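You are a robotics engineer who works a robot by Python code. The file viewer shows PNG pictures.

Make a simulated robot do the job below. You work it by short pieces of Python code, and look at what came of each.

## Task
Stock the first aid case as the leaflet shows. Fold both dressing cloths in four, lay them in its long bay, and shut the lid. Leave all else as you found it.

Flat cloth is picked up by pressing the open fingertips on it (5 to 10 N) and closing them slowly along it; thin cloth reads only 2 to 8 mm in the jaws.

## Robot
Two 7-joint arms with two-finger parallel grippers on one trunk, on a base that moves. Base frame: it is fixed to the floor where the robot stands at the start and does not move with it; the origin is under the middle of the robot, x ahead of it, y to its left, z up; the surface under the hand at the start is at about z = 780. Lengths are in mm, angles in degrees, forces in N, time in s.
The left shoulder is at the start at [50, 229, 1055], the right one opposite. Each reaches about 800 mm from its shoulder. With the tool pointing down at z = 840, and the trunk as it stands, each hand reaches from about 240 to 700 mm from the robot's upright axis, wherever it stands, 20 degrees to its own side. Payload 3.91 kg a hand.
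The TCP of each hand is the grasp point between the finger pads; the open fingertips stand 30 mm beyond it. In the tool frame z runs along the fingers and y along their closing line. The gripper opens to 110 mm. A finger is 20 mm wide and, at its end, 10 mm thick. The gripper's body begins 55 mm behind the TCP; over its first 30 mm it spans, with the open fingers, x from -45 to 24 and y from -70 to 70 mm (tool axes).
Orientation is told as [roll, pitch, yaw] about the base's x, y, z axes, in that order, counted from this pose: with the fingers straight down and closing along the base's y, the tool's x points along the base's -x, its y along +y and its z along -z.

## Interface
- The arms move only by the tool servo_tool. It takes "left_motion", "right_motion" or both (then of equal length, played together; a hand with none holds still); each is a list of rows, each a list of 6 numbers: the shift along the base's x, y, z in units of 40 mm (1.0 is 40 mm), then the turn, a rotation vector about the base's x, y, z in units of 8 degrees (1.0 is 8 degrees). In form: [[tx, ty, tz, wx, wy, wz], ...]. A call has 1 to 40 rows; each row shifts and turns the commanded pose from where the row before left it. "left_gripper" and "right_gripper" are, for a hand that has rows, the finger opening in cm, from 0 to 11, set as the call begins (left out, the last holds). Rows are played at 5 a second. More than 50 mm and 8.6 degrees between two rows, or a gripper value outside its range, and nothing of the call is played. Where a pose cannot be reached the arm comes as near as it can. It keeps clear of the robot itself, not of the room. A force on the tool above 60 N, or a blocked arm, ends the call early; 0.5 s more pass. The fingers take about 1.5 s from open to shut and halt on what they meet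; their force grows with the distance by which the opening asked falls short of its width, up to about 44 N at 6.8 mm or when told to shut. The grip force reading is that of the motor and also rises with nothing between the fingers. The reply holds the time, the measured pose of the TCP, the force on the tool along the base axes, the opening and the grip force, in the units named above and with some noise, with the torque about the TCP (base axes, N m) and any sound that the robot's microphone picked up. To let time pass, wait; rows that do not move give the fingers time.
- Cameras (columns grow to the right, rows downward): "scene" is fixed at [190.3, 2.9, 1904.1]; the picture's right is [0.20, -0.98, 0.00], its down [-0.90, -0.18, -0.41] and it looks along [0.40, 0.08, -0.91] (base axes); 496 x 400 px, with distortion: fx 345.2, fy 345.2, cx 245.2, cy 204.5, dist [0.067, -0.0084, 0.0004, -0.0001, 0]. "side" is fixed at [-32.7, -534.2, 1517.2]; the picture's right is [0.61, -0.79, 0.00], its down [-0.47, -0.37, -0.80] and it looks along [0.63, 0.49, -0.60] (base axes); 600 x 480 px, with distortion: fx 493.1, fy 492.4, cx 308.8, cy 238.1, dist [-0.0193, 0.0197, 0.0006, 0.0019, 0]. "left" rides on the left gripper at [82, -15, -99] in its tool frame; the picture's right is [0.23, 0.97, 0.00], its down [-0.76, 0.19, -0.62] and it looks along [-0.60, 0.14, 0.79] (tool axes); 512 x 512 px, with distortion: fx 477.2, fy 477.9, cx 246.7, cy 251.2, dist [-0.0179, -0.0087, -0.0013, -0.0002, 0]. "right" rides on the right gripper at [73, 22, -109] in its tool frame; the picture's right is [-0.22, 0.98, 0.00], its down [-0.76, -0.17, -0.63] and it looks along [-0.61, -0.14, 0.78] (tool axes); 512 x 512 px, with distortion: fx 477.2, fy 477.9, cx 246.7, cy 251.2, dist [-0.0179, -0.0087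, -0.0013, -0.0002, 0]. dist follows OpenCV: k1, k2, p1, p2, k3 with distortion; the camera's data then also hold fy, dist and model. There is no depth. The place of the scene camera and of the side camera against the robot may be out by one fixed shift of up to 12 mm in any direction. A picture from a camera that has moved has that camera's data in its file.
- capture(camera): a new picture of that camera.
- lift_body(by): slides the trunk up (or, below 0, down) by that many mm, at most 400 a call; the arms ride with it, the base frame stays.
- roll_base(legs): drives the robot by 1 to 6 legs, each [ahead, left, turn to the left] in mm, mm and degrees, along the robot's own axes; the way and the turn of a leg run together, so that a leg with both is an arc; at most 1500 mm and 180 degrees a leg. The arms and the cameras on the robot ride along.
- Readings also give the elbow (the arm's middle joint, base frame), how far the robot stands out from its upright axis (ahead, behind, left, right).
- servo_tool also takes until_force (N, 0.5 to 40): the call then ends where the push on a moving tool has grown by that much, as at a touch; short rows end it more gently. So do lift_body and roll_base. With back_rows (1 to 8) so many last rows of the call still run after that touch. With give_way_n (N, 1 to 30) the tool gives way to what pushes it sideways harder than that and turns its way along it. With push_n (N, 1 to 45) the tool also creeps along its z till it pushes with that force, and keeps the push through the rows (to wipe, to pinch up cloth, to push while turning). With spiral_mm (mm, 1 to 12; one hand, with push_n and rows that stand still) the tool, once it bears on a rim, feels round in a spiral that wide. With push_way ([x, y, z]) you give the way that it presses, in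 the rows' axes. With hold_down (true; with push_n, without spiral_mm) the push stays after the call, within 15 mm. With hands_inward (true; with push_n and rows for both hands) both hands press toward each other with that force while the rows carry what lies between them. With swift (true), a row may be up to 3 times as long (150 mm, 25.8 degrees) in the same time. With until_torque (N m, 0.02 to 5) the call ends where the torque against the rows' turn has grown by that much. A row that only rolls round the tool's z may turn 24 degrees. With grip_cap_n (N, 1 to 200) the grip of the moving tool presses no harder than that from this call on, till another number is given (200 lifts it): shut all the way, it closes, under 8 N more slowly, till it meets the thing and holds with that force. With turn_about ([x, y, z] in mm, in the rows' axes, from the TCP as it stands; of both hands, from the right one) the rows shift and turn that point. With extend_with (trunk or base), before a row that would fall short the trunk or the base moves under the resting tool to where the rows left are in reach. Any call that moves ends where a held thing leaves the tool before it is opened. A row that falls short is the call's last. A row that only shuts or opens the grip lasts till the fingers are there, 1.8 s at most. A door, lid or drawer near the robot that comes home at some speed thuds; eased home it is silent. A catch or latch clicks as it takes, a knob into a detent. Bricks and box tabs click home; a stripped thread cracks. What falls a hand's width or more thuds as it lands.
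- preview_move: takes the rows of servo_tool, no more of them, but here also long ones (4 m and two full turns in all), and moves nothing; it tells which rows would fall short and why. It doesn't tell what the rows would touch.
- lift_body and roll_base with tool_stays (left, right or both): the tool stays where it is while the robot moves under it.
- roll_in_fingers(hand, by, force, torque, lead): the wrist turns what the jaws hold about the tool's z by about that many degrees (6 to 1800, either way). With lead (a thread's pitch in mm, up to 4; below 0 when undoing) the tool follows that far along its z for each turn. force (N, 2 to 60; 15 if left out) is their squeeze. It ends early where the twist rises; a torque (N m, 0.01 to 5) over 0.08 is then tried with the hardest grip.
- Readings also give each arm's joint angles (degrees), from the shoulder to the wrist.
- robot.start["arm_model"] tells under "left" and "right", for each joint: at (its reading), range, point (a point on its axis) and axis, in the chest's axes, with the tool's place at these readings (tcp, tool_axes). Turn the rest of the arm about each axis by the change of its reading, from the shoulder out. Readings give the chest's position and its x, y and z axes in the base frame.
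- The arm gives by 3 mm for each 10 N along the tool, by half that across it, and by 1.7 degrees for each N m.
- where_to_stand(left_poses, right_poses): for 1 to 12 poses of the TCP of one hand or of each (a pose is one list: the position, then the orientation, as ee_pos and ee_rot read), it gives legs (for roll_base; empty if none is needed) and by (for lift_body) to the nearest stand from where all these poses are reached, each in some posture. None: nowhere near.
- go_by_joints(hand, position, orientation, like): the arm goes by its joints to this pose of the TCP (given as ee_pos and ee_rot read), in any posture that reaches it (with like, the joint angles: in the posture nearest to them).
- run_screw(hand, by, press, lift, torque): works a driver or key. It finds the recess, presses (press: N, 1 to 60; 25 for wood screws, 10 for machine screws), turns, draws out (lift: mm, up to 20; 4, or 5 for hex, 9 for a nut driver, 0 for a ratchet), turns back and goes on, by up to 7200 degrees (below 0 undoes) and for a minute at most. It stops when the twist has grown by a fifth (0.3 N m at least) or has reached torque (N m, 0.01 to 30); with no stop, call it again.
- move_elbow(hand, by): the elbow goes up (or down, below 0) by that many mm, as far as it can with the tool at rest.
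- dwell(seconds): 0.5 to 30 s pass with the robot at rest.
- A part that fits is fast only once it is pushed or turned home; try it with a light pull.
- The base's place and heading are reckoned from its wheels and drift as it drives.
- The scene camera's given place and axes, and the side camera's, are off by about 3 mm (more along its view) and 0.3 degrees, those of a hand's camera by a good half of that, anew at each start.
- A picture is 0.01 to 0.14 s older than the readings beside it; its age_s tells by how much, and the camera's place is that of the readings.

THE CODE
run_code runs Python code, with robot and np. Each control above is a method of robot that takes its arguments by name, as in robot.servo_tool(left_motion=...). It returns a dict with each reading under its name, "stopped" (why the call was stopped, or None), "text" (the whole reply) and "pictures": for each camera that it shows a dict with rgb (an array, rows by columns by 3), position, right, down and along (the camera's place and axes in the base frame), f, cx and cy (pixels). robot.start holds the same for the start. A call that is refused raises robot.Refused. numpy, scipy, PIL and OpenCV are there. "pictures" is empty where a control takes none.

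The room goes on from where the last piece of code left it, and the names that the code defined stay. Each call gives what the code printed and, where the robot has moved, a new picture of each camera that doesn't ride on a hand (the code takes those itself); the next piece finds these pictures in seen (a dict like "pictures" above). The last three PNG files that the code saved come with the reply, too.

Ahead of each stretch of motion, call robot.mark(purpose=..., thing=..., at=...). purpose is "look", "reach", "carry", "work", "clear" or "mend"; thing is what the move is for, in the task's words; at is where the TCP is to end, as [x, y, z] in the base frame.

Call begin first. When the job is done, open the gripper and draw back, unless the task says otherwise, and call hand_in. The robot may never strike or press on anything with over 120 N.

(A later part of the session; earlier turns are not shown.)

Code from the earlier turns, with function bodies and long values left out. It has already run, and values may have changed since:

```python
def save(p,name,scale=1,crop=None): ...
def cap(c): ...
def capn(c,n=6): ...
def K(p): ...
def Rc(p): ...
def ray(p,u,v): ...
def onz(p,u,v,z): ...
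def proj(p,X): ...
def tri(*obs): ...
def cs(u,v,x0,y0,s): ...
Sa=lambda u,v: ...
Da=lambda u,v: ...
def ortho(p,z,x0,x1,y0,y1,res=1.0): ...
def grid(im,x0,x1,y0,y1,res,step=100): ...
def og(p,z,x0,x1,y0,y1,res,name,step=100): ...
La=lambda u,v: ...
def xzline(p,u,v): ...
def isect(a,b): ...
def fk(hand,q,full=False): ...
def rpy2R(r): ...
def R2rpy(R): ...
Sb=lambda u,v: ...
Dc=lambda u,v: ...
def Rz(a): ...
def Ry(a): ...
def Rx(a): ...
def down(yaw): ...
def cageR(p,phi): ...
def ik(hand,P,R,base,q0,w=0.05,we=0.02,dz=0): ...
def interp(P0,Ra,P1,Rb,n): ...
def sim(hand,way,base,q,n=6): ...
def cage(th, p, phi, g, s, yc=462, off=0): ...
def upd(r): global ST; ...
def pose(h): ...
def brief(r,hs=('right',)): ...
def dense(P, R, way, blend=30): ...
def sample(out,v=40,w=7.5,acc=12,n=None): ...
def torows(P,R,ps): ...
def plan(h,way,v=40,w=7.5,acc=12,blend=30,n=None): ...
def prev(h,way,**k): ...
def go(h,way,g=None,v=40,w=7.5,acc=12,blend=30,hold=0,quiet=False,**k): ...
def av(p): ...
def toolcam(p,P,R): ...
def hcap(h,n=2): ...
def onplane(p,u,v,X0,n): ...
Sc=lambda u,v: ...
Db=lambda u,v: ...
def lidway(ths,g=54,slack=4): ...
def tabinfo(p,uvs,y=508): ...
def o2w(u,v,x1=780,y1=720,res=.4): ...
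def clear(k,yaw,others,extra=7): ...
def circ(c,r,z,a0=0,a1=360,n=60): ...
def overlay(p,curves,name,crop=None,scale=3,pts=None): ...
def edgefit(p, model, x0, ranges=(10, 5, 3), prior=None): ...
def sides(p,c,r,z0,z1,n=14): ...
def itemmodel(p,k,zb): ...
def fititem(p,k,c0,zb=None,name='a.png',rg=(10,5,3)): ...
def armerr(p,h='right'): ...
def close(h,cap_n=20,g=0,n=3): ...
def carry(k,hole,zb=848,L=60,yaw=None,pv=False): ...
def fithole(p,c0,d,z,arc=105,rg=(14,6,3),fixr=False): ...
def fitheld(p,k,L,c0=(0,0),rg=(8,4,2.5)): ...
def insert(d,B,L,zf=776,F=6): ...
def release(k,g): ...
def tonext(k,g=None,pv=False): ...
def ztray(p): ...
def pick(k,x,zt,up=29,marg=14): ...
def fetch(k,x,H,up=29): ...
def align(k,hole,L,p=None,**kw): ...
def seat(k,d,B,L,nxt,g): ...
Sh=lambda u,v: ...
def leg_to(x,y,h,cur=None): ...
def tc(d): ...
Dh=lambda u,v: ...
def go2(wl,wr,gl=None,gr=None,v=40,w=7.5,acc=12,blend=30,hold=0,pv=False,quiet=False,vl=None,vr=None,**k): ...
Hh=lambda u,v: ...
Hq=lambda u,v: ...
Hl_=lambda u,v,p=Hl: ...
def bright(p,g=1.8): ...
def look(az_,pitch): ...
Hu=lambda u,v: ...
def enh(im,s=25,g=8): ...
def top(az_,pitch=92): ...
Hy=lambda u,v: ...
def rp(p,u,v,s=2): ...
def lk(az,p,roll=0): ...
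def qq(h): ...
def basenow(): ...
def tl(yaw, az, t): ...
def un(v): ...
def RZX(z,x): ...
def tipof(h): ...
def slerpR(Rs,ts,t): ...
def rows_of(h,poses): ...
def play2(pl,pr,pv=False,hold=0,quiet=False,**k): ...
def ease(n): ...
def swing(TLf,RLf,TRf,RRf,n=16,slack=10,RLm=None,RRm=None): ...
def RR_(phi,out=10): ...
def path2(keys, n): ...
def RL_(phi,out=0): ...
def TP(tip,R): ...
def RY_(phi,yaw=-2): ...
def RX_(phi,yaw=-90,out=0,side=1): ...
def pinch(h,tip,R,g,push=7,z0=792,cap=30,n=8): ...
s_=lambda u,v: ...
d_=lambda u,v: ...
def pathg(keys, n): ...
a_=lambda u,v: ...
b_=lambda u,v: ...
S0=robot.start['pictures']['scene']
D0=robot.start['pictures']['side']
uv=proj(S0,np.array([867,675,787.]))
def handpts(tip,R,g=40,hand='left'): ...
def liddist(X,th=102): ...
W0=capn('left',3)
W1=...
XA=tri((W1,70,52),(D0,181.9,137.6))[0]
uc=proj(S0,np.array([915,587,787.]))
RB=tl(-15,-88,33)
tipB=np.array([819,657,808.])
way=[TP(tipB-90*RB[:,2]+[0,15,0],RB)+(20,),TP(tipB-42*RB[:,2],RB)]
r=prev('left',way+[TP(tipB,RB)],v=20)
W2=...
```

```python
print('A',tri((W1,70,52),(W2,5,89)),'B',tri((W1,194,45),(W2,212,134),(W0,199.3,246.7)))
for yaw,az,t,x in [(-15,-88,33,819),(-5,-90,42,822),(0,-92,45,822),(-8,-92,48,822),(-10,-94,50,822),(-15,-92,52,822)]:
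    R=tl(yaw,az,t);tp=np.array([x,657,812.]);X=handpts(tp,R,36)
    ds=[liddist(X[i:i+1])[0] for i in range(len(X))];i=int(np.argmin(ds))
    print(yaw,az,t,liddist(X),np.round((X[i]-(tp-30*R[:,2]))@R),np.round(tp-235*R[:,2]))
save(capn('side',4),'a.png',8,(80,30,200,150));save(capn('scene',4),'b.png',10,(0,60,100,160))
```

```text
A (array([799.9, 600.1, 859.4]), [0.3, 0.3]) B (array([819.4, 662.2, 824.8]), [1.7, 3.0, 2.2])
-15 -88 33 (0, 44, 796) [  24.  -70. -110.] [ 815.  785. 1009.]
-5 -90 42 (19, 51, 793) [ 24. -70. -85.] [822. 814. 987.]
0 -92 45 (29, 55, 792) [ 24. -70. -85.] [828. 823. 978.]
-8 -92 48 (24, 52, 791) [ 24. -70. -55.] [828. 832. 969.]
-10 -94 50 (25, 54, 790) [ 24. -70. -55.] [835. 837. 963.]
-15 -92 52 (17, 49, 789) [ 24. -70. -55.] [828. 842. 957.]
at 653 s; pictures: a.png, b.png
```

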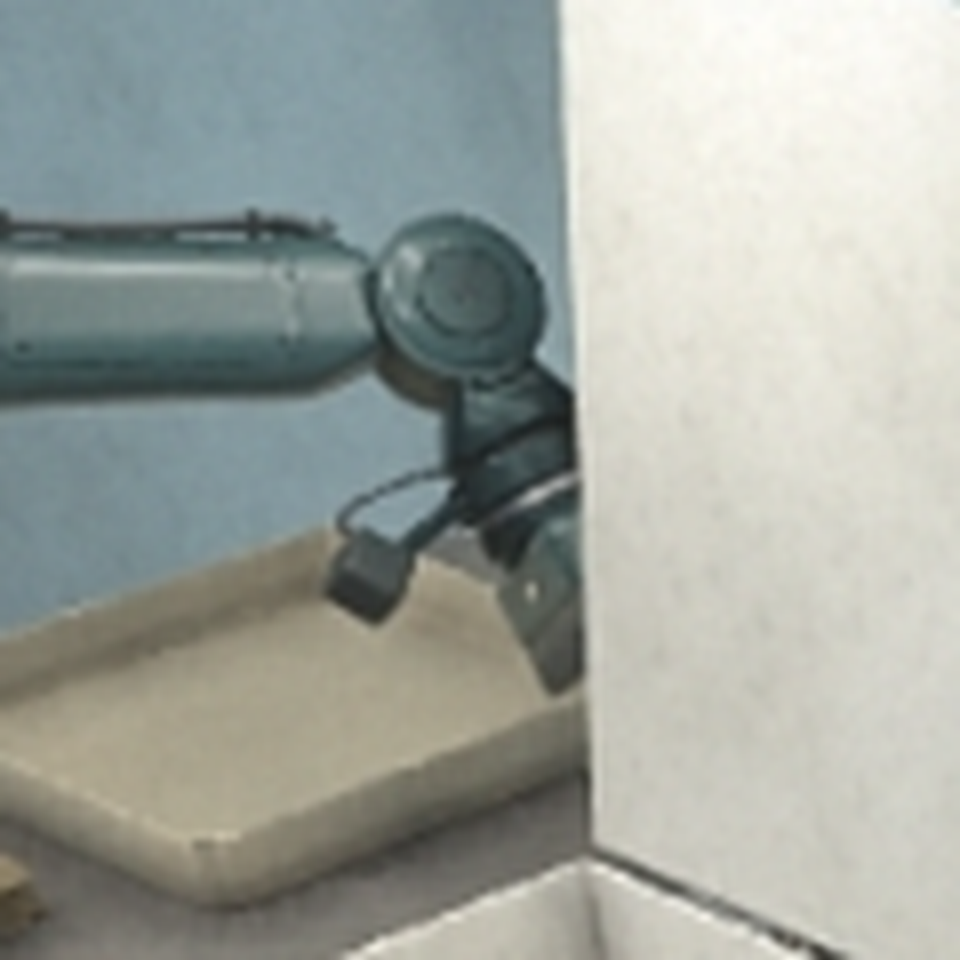

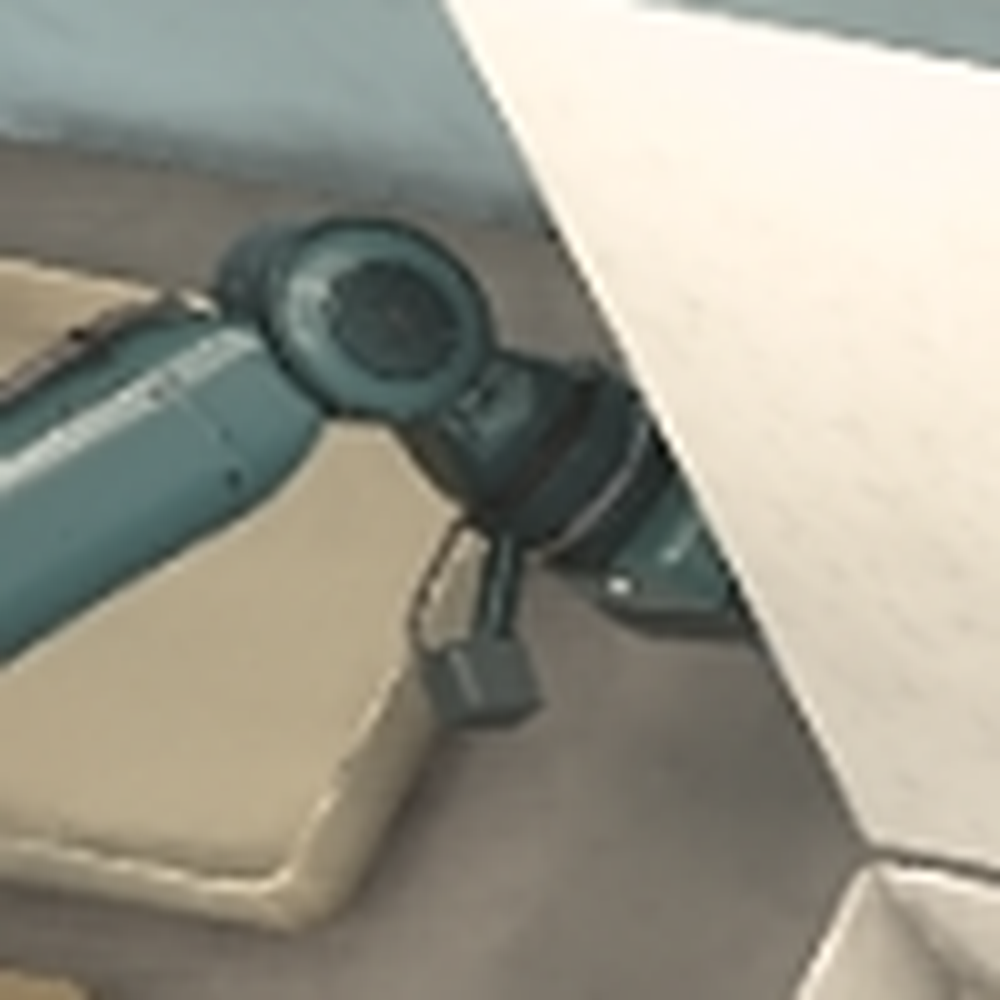

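```python
RB=tl(0,-90,43);tipB=np.array([817,653,811.])
way=[TP(tipB-24*RB[:,2],RB)+(6,),TP(tipB,RB)]
cl=[liddist(handpts(w[0]+30*w[1][:,2],w[1],36)) for w in way];print(cl)
r=prev('left',way,v=10,w=5)
if 'every row' in r['text'] and min(c[0] for c in cl)>12:
    go('left',way,v=10,w=5)
    W3=capn('left',3);save(W3,'a.png',1.5)
    close('left',15,0,4)
    W4=capn('left',3);save(W4,'b.png',1.5)
```

```text
[(20, 55, 809), (20, 46, 792)]
7 every row is in reach
t=654.8 stop=None | left [816.2 674.2 832.9] [-42.8   0.1   0. ] F[-0.4  1.6 -1. ] gap 36.0 grip 0.1 q[  86   44 -102   40  143  -67    8]
   left joints allow a turn about the tool's z of: [180.0, -170.0]
   stops so far: 1
t=657.7 stop=None | left [817.3 673.8 832.6] [-42.8   0.2   0. ] F[-0.5  1.7 -1. ] gap 1.6 grip 14.7 q[  86   44 -102   40  143  -67    8]
   left joints allow a turn about the tool's z of: [180.0, -170.0]
   stops so far: 1
at 658 s; pictures: scene, side, a.png, b.png
```

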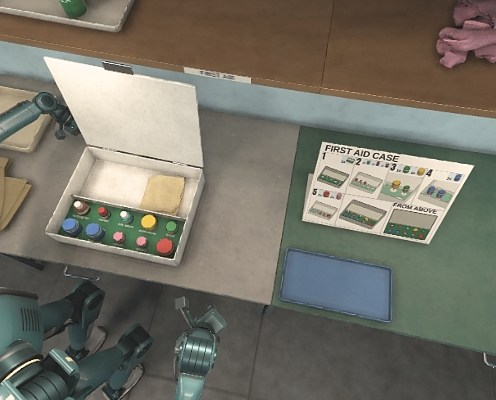

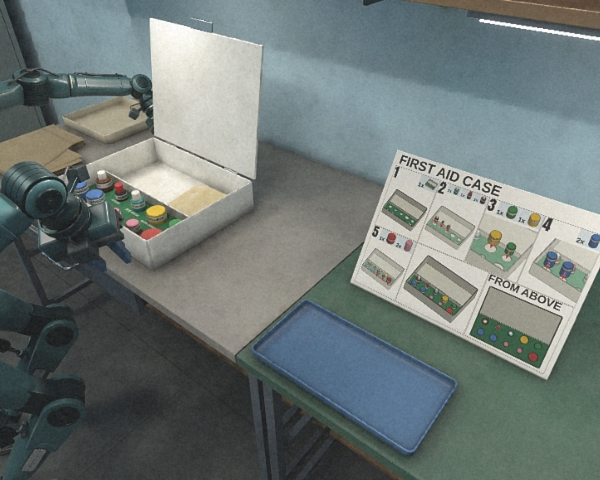

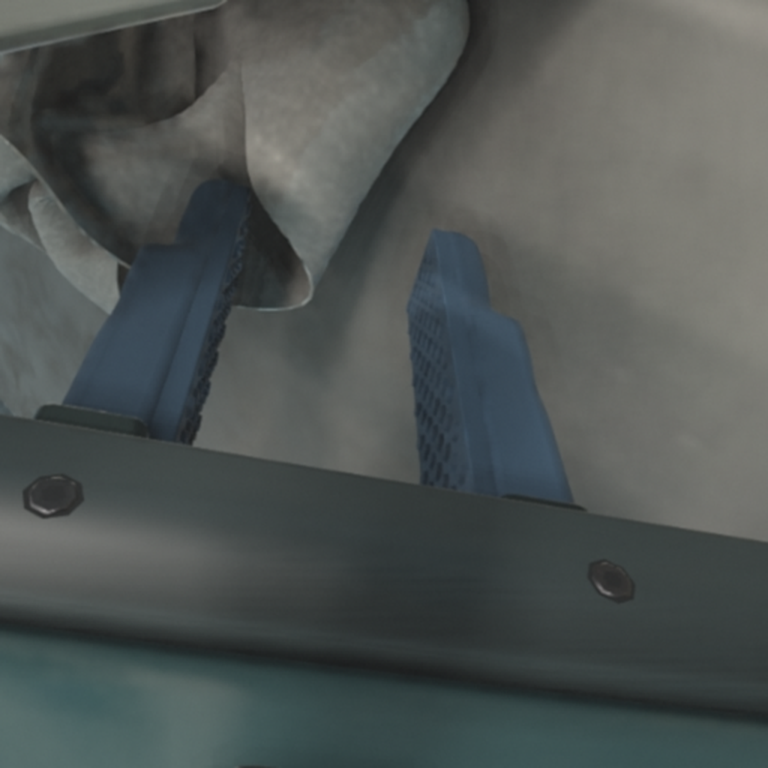

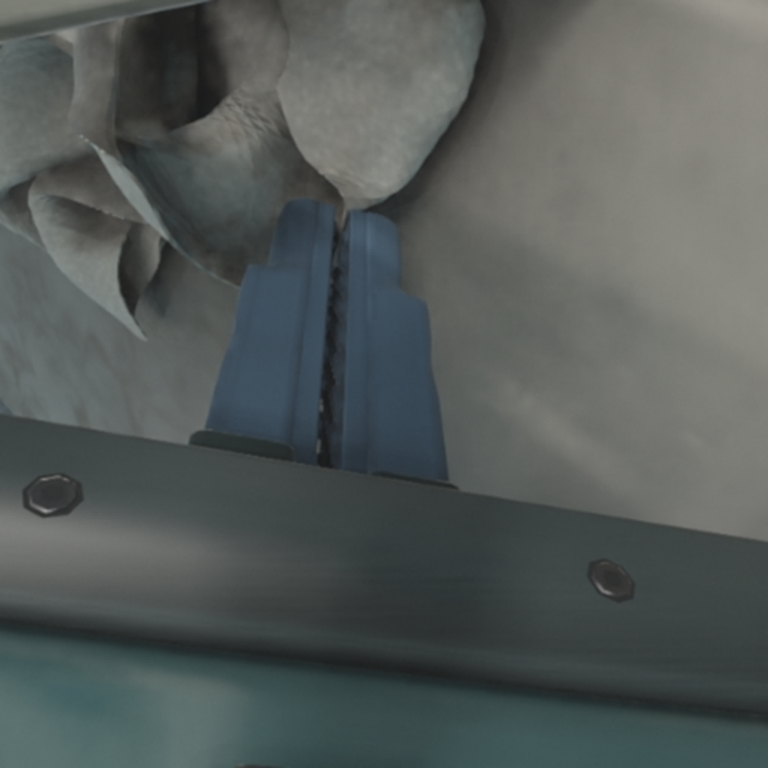

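```python
way=[TP([816,715,816],tl(0,-90,43))+(20,),TP([800,812,822],tl(0,-90,28))]
cl=[liddist(handpts(w[0]+30*w[1][:,2],w[1],2)) for w in way];print(cl)
r=prev('left',way,v=16,w=5)
if 'every row' in r['text'] and min(c[0] for c in cl)>12:
    robot.mark(purpose='carry',thing='white dressing cloth',at=list(way[-1][0]))
    go('left',way,v=16,w=5)
    W5=capn('left',3);save(W5,'a.png',1.5)
    S=capn('scene',4);D=capn('side',4);save(D,'b.png',8,(60,40,180,160));save(S,'c.png',9,(0,70,110,180))
```

```text
[(42, 58, 808), (104, 122, 817)]
11 every row is in reach
t=660.3 stop=None | left [799.5 827.  848.6] [-28.1  -0.2  -0.1] F[-0.6  1.  -1. ] gap 1.6 grip 14.9 q[  92   59 -104   48  127  -76    9]
   left joints allow a turn about the tool's z of: [180.0, -170.0]
   stops so far: 1
at 660 s; pictures: scene, side, a.png, b.png, c.png
```

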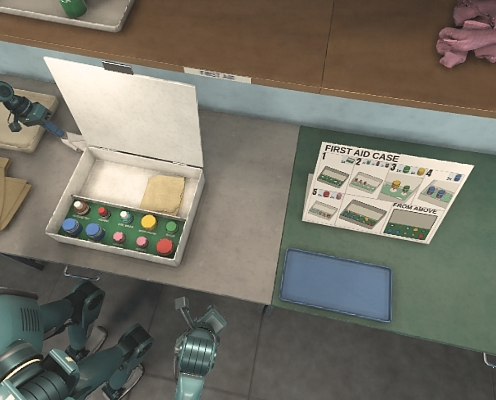

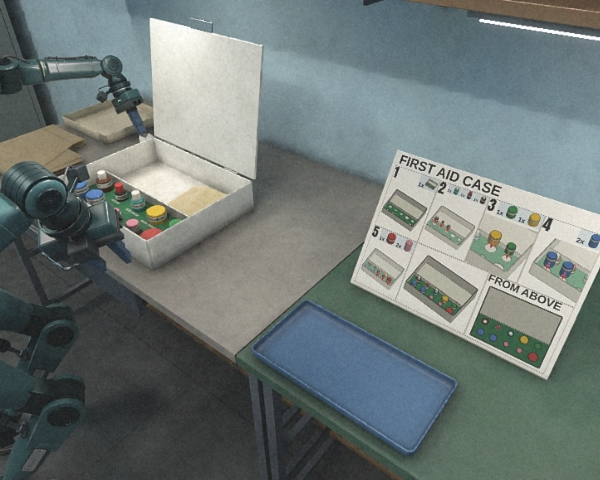

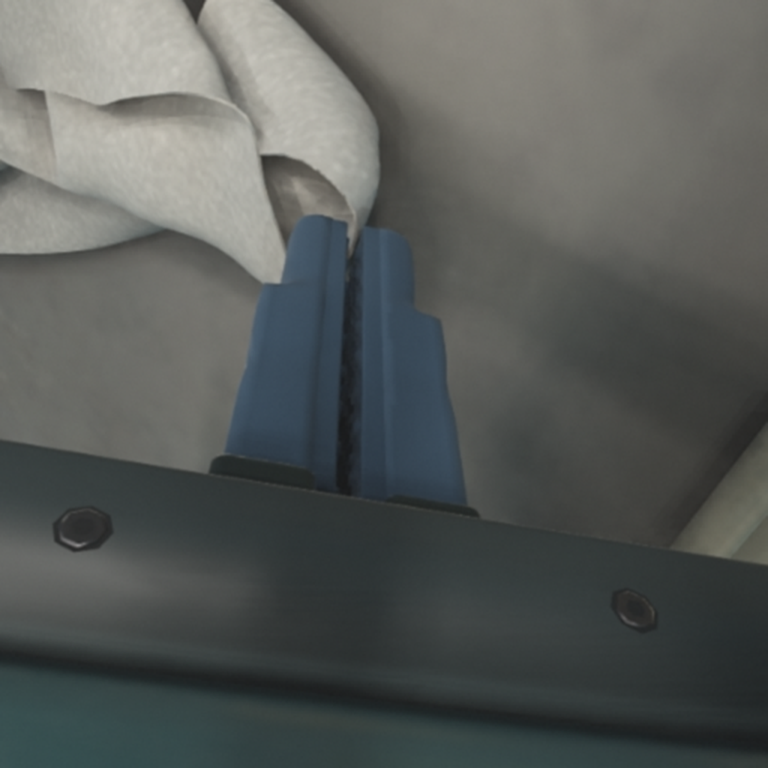

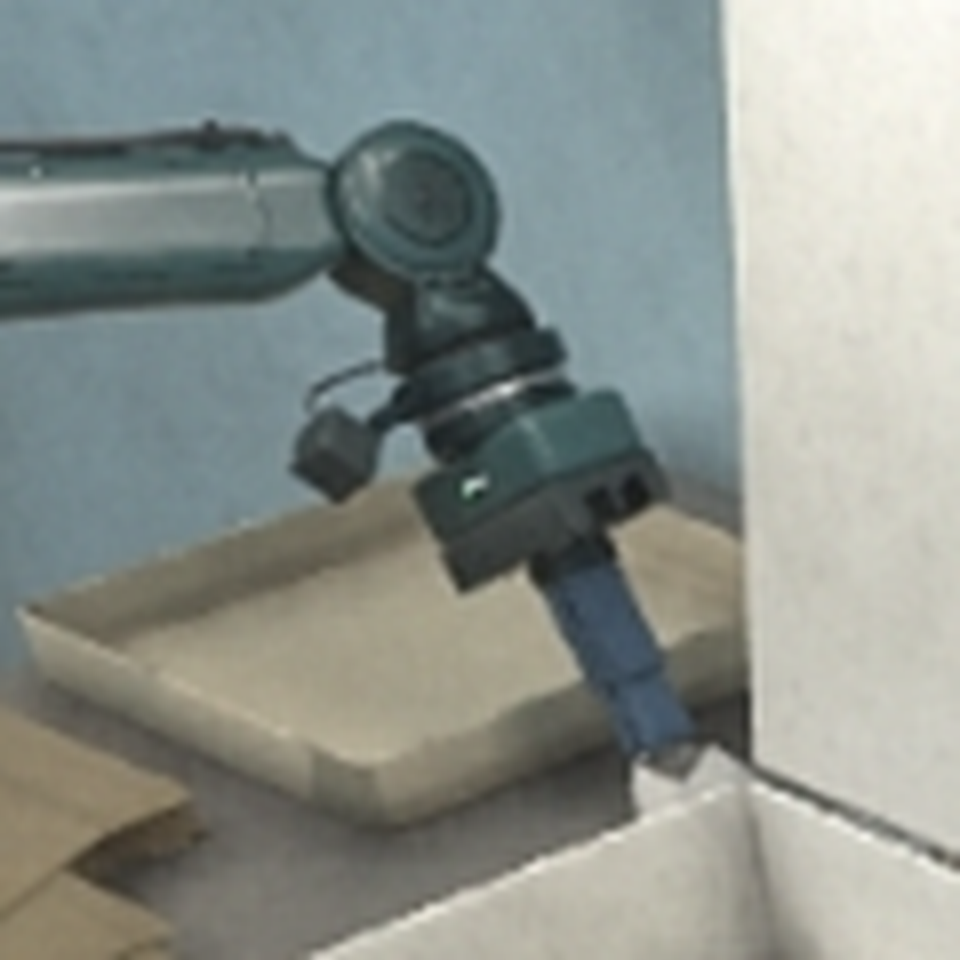

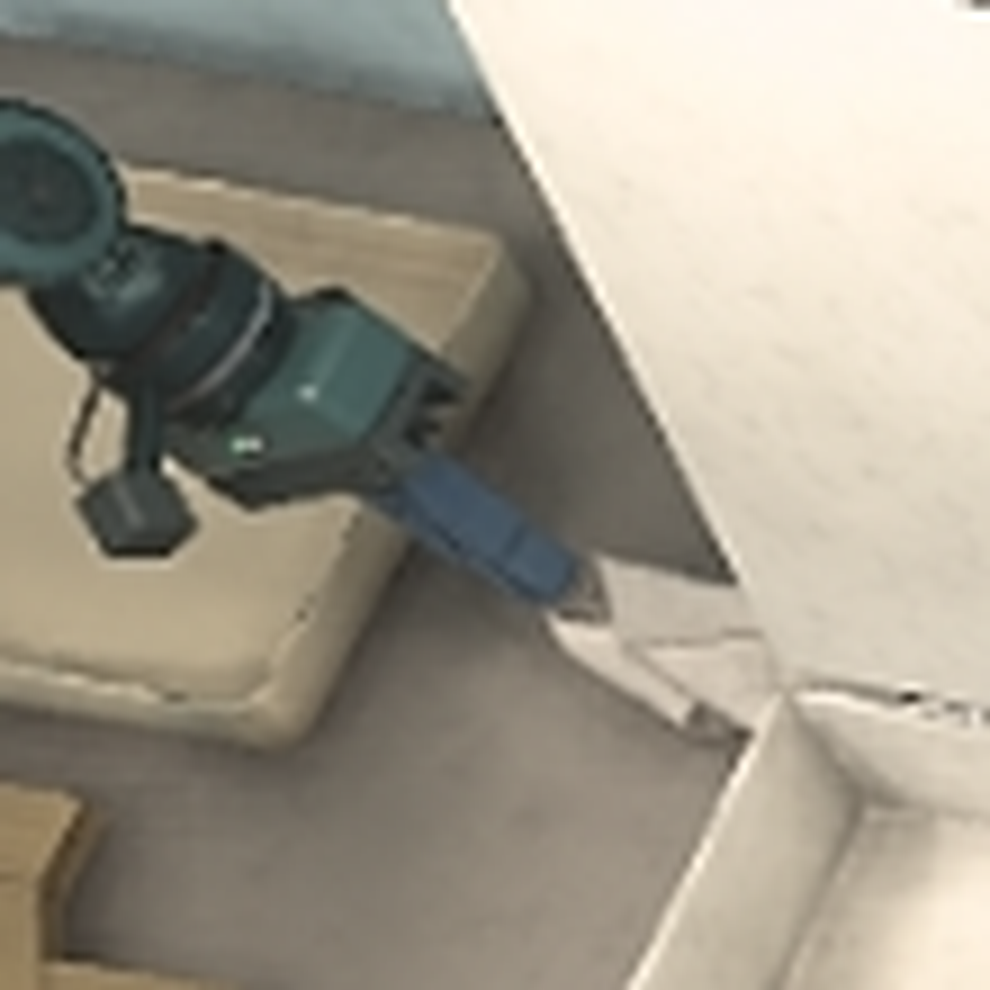

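```python
save(W5,'c.png',4,(0,0,270,220))
robot.mark(purpose='reach',thing='corner of the white dressing cloth',at=[790,790,880])
go('left',[TP([800,813,814],tl(0,-90,28))],v=6,quiet=True)
r=upd(robot.servo_tool(left_motion=[[0]*6]*2,left_gripper=2.4))
go('left',[TP([797,826,845],tl(0,-90,26))+(10,),TP([780,800,872],tl(-8,-85,20))],v=16)
W6=capn('left',3);save(W6,'a.png',2)
S=capn('scene',4);D=capn('side',4);save(S,'b.png',14,(35,105,105,175))
```

```text
t=663.8 stop=None | left [779.2 810.8 901.2] [-19.6  -4.3  -7.2] F[-0.6  1.3 -0.8] gap 23.7 grip 0.1 q[ 104   62 -108   63  116  -78   15]
   left joints allow a turn about the tool's z of: [190.0, -160.0]
   stops so far: 1
at 664 s; pictures: scene, side, c.png, a.png, b.png
```

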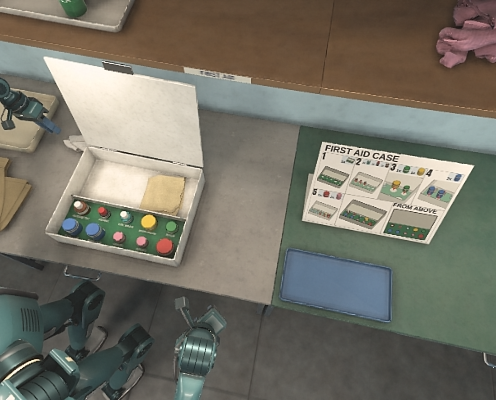

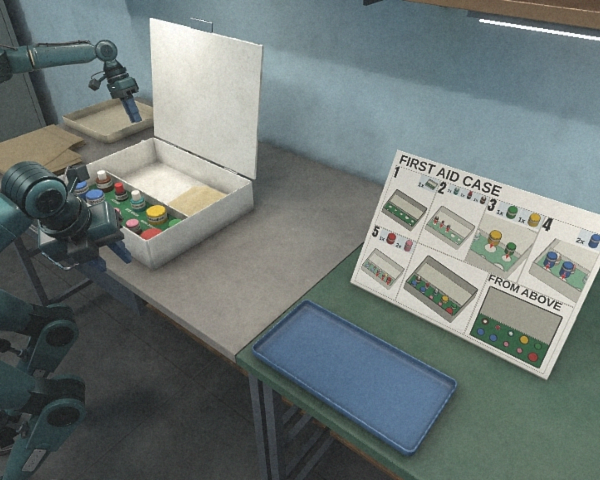

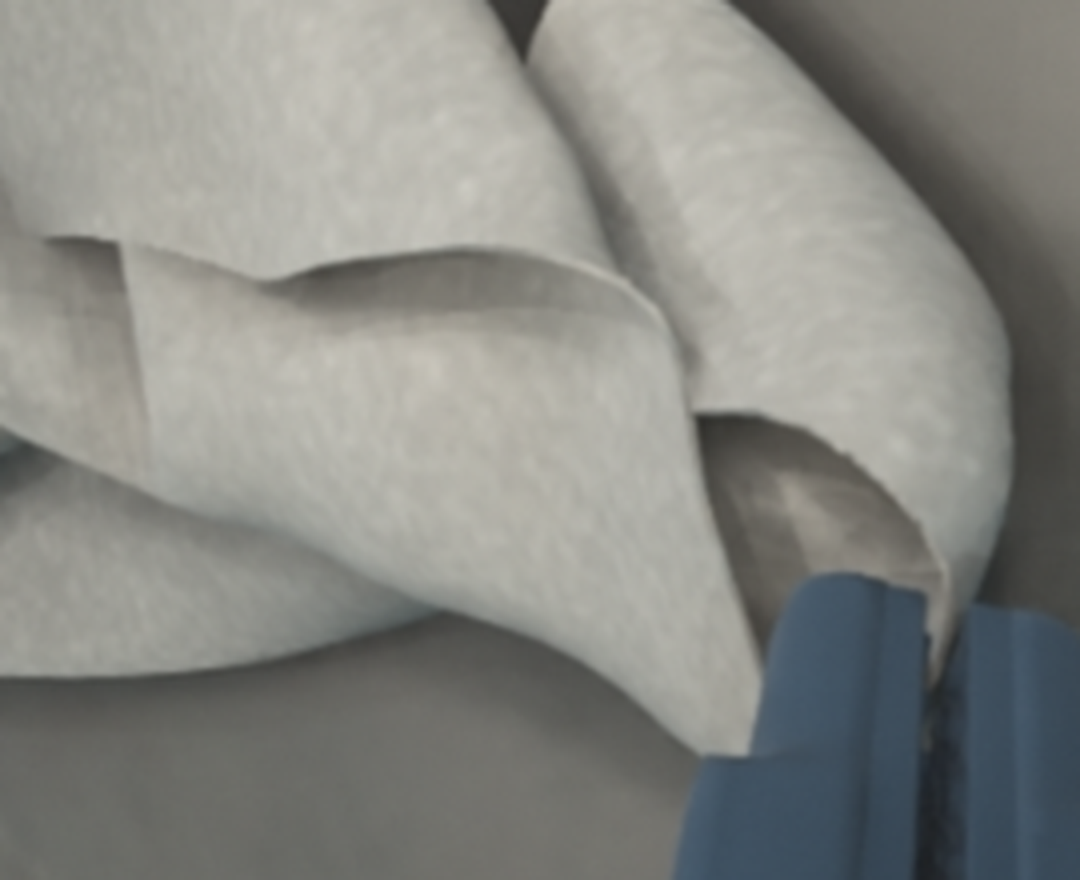

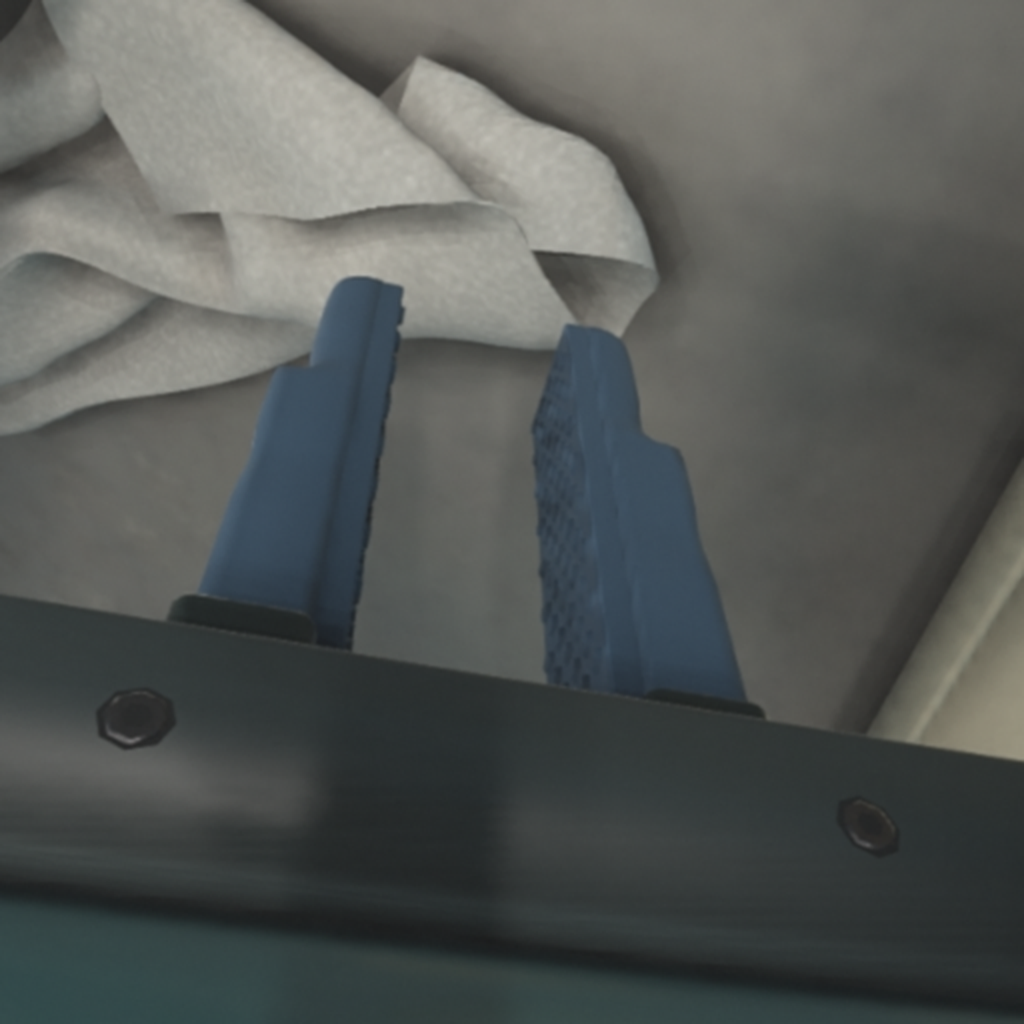

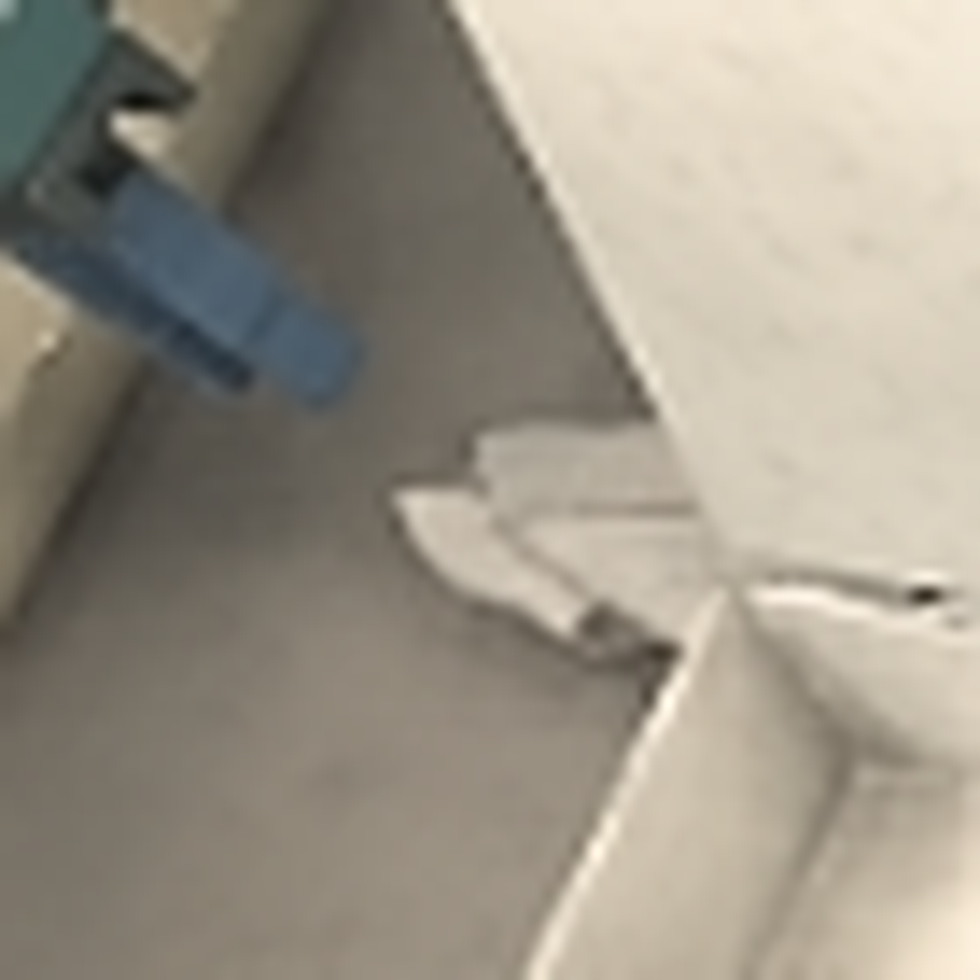

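```python
for n,(a,b) in dict(A=((5,58.7),(82.5,106.5)),k=((67.5,70),(155,109)),e=((30,60.5),(110,107)),f=((163,78),(257,107.5))).items():
    print(n,tri((W5,*a),(W6,*b)))
for p in [(82.5,106.5),(155,109),(257,107.5),(50,45),(22,0),(327,140),(210,29)]: print(p,onz(W6,*p,800))
og(W6,800,720,880,640,840,0.2,'a.png',20)
save(W6,'b.png',5,(0,20,200,190))
```

```text
A (array([805. , 693.1, 802.8]), [0.1, 0.1])
k (array([787.8, 744.5, 820.2]), [0.3, 0.3])
e (array([798. , 713.4, 808.2]), [0.3, 0.3])
f (array([767. , 796.7, 840.9]), [0.5, 0.5])
(82.5, 106.5) [806.5 691.  800. ]
(155, 109) [797.7 733.3 800. ]
(257, 107.5) [784.6 784.7 800. ]
(50, 45) [778.4 676.4 800. ]
(22, 0) [760.2 664.1 800. ]
(327, 140) [791.5 818.4 800. ]
(210, 29) [755.9 760.3 800. ]
at 664 s; pictures: a.png, b.png
```

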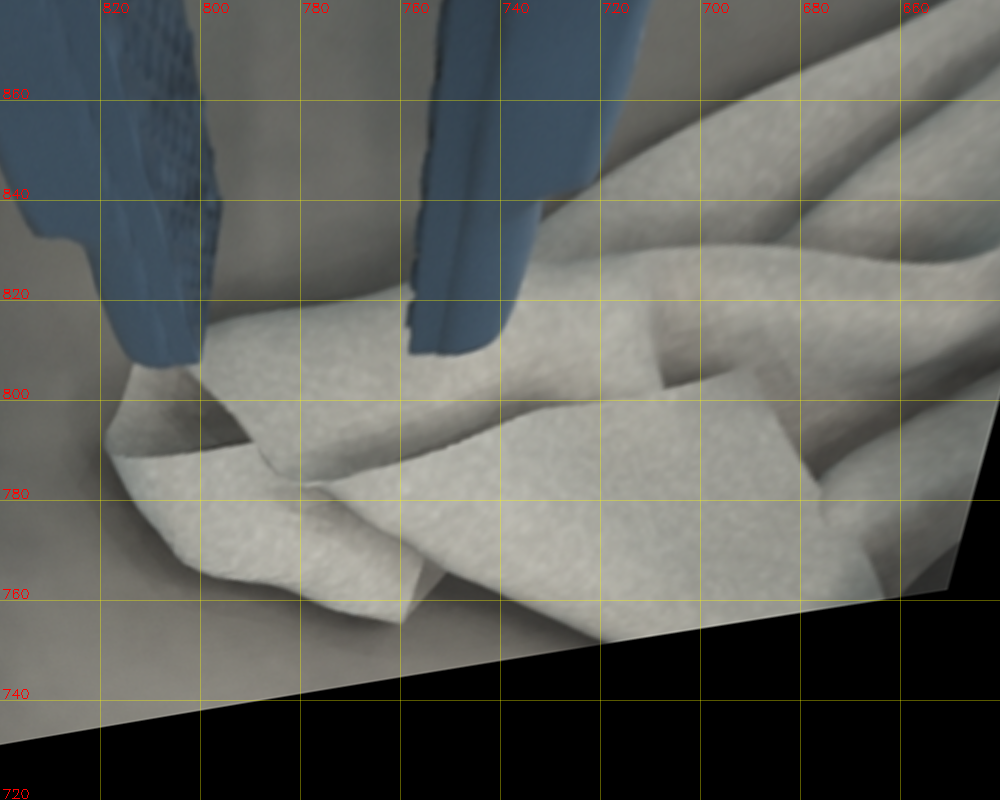

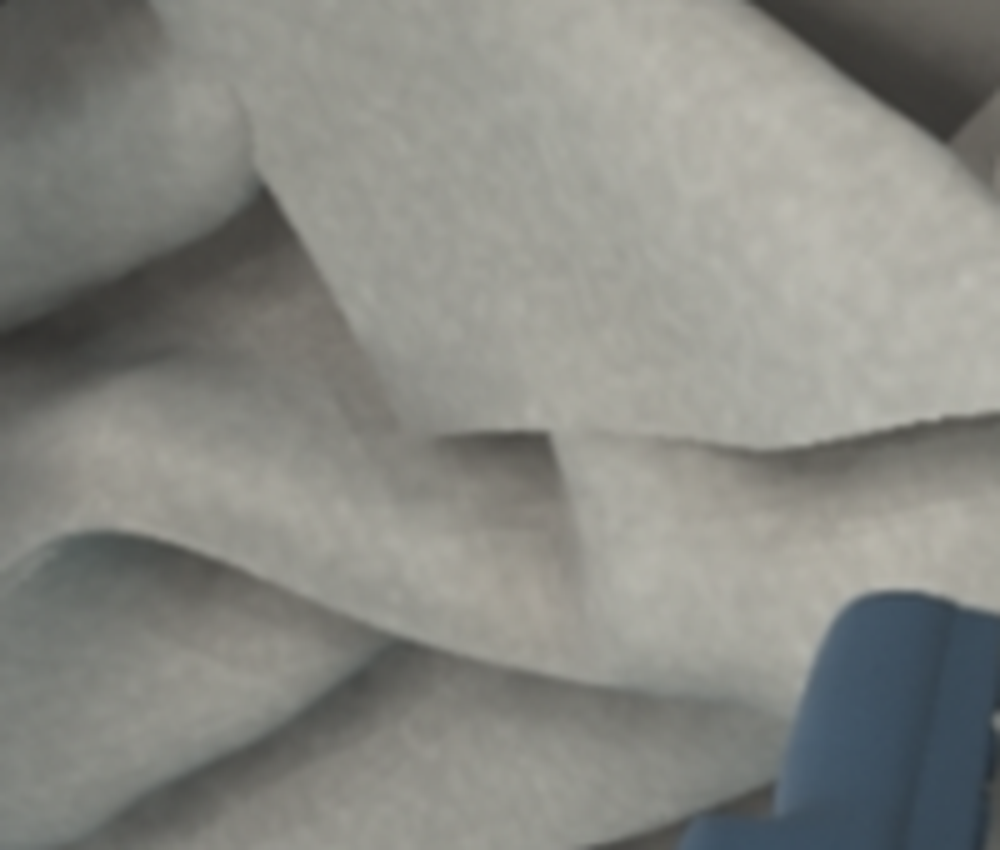

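```python
zA=un(np.array([0.17,-0.57,-0.80]));c=np.array([0.94,-0.34,0]);c=un(c-(c@zA)*zA);xA=np.cross(c,zA);xA*=np.sign(xA[1])
RA=RZX(zA,xA);print(np.round(RA,2))
tipA=np.array([798,692,797.])
way=[TP([790,765,868],slerpR([pose('left')[1],RA],[0,1],0.7))+(20,),TP(tipA-42*zA,RA)]
cl=[liddist(handpts(w[0]+30*w[1][:,2],w[1],34)) for w in way+[TP(tipA,RA)]];print(cl)
r=prev('left',way+[TP(tipA,RA)],v=20)
if 'every row' in r['text'] and min(min(c[:2]) for c in cl)>10:
    robot.mark(purpose='reach',thing='corner of the white dressing cloth',at=list(TP(tipA,RA)[0]))
    go('left',way,g=34,v=20)
    W7=capn('left',3);save(W7,'a.png',2);print(proj(W7,np.array([805,693,803.]))*2)
```

```text
[[ 0.3  0.9  0.2]
 [ 0.8 -0.1 -0.6]
 [-0.5  0.3 -0.8]]
[(64, 65, 862), (41, 28, 817), (20, 17, 784)]
17 every row is in reach
t=667.3 stop=None | left [786.3 732.7 853.9] [  20.7  -30.7 -109.7] F[ 0.6 -2.   1. ] gap 33.8 grip 0.0 q[ 90  63 -98  71 120 -56 -81]
   left joints allow a turn about the tool's z of: [90.0, -270.0]
   stops so far: 1
[504.7 278.2]
at 667 s; pictures: scene, side, a.png
```

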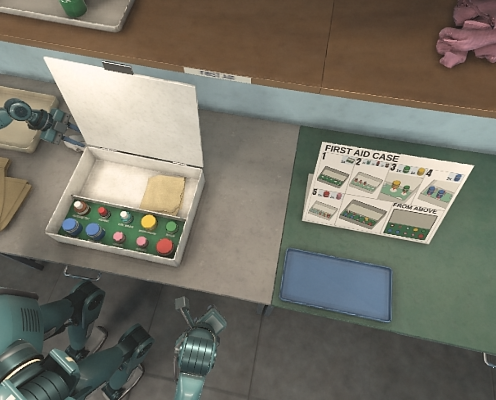

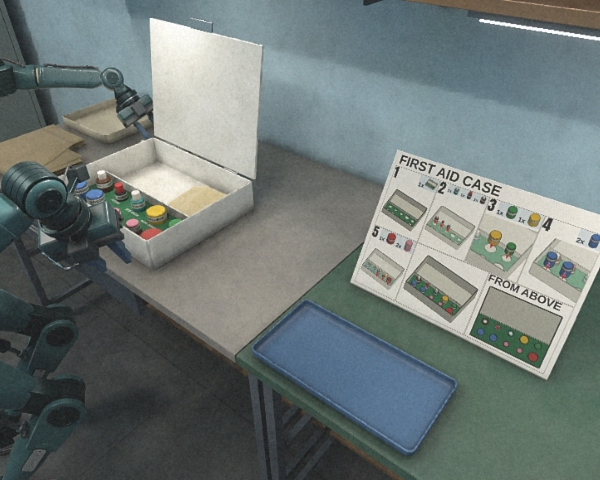

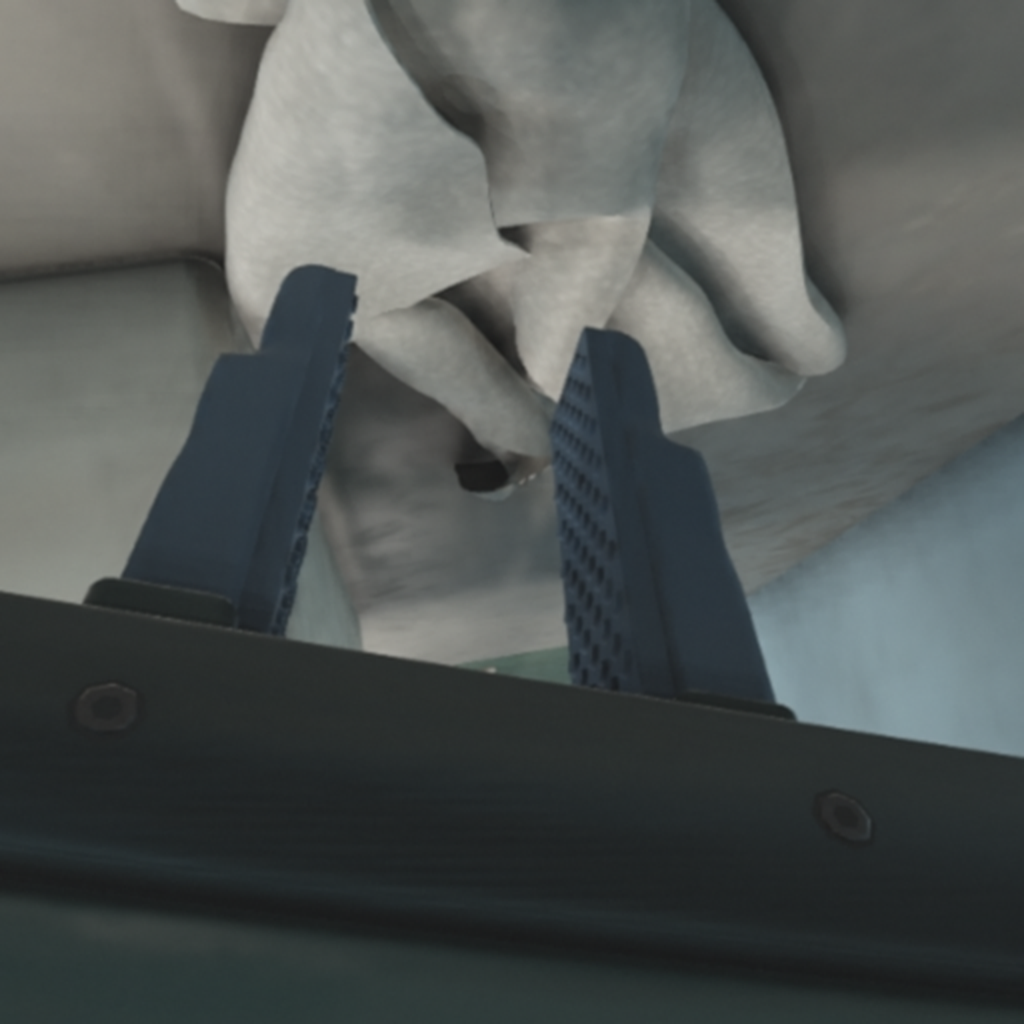

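```python
print('A',tri((W7,265.5,127.5),(W6,82.5,106.5)))
print('e',tri((W7,248,113),(W6,110,107)),'k',tri((W7,241,75),(W6,155,109)),'g',tri((W7,213,150),(W6,52,55)),tri((W7,185,158),(W6,47,42)))
save(W7,'a.png',5,(150,40,350,220))
```

```text
A (array([811.6, 684.9, 793.2]), [1.3, 1.3])
e (array([802.6, 708. , 800.8]), [0.3, 0.3]) k (array([797.6, 734.3, 803.3]), [1.5, 1.5]) g (array([789.8, 666.3, 789.4]), [1.9, 1.9]) (array([778.8, 671.4, 795.7]), [0.3, 0.3])
at 667 s; pictures: a.png
```

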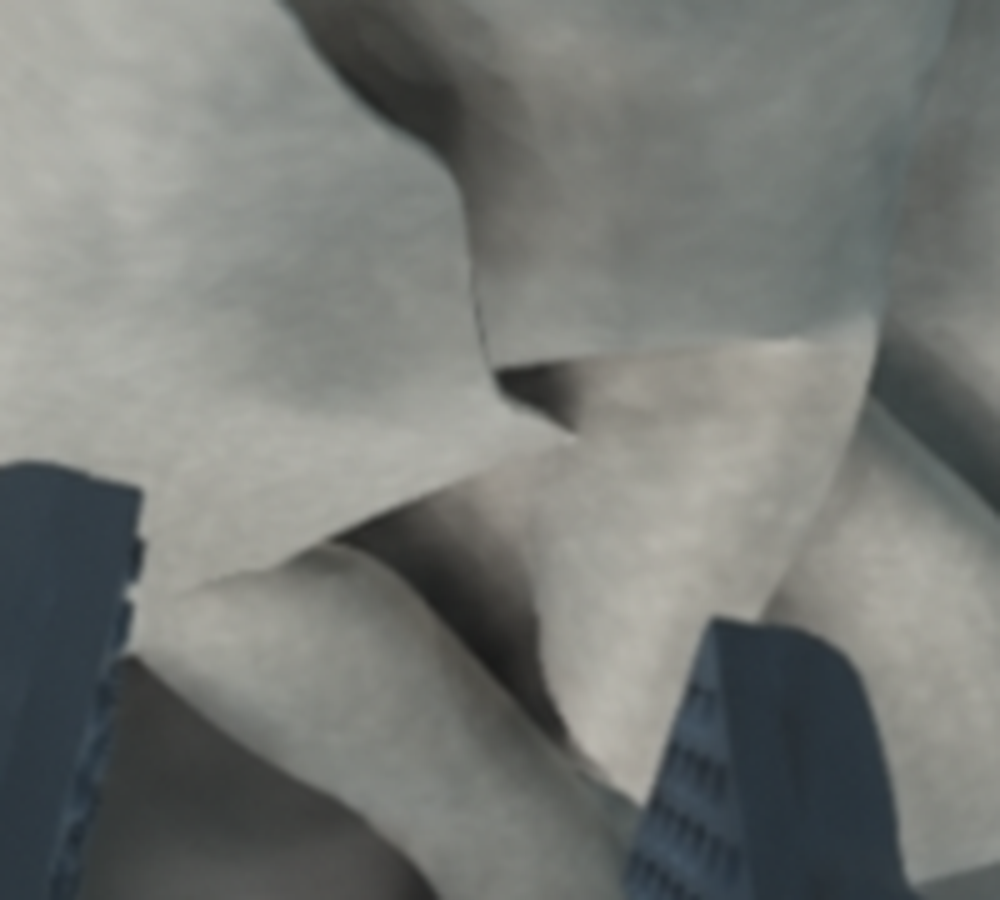

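```python
tipA=np.array([802,686,795.])
cl=[liddist(handpts(t,RA,34)) for t in (tipA,tipA+[0,3,25])];print(cl)
if min(min(c[:2]) for c in cl)>8:
    go('left',[TP(tipA+[-2,6,24],RA)+(6,),TP(tipA+[0,0,10],RA)],v=10,quiet=True)
    r=go('left',[TP(tipA,RA)],v=3,until_force=3);print(tipof('left'))
    W8=capn('left',3);save(W8,'a.png',2)
```

```text
[(15, 14, 782), (17, 16, 807)]
t=670.4 stop=None | left [796.1 703.5 819.3] [  20.6  -30.8 -109.7] F[ 0.5 -0.1  1.9] gap 33.6 grip 0.0 q[ 85  57 -97  66 121 -52 -82]
   left joints allow a turn about the tool's z of: [90.0, -270.0]
   stops so far: 1
[801.2 686.4 795.2]
at 670 s; pictures: scene, side, a.png
```

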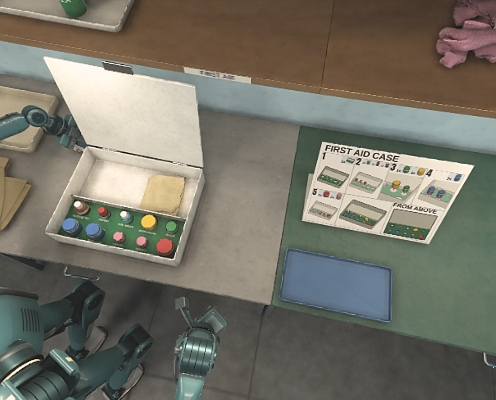

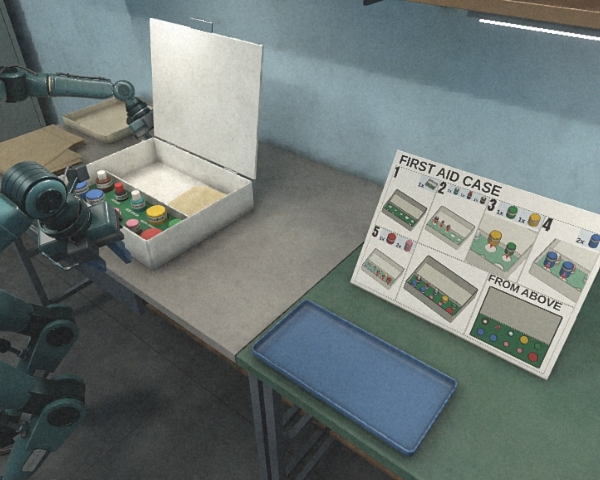

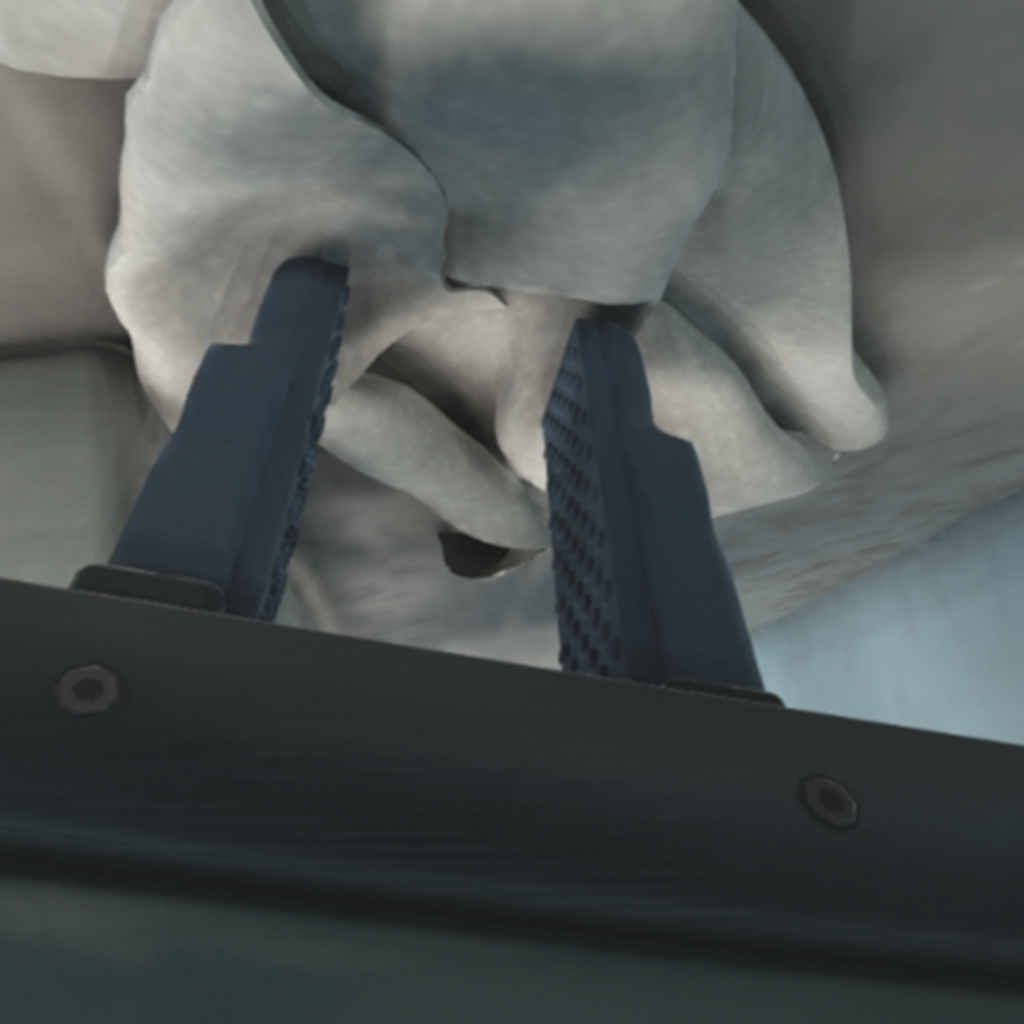

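```python
robot.mark(purpose='work',thing='corner of the white dressing cloth',at=[807,702,817])
d=np.array([11.5,-1.5,-2.5])
rows=[list(d/5/40)+[0,0,0]]*5+[[0]*6]*3
r=upd(robot.servo_tool(left_motion=rows,left_gripper=0,grip_cap_n=7.5));brief(r,('left',))
W9=capn('left',3);save(W9,'a.png',1.5)
close('left',30,0,2)
T=tipof('left')
go('left',[TP(T+[-2,14,32],RA)],v=10)
W10=capn('left',3);save(W10,'b.png',1.5)
```

```text
t=672.7 stop=None | left [808.3 702.2 815.5] [  20.8  -30.8 -110.1] F[ 0.  -0.1  0.1] gap 1.6 grip 44.5 q[ 84  55 -96  61 122 -53 -85]
   left joints allow a turn about the tool's z of: [90.0, -270.0]
   stops so far: 1
t=673.8 stop=None | left [807.8 702.2 816.5] [  20.8  -30.8 -110.1] F[ 0.2 -0.2  0.1] gap 1.6 grip 26.5 q[ 84  55 -97  61 123 -53 -85]
   left joints allow a turn about the tool's z of: [90.0, -270.0]
   stops so far: 1
t=675.3 stop=None | left [806.1 716.1 848.8] [  20.8  -30.8 -110.1] F[-0.1  0.   0. ] gap 1.6 grip 26.7 q[ 87  58 -96  63 121 -56 -84]
   left joints allow a turn about the tool's z of: [90.0, -270.0]
   stops so far: 1
at 675 s; pictures: scene, side, a.png, b.png
```

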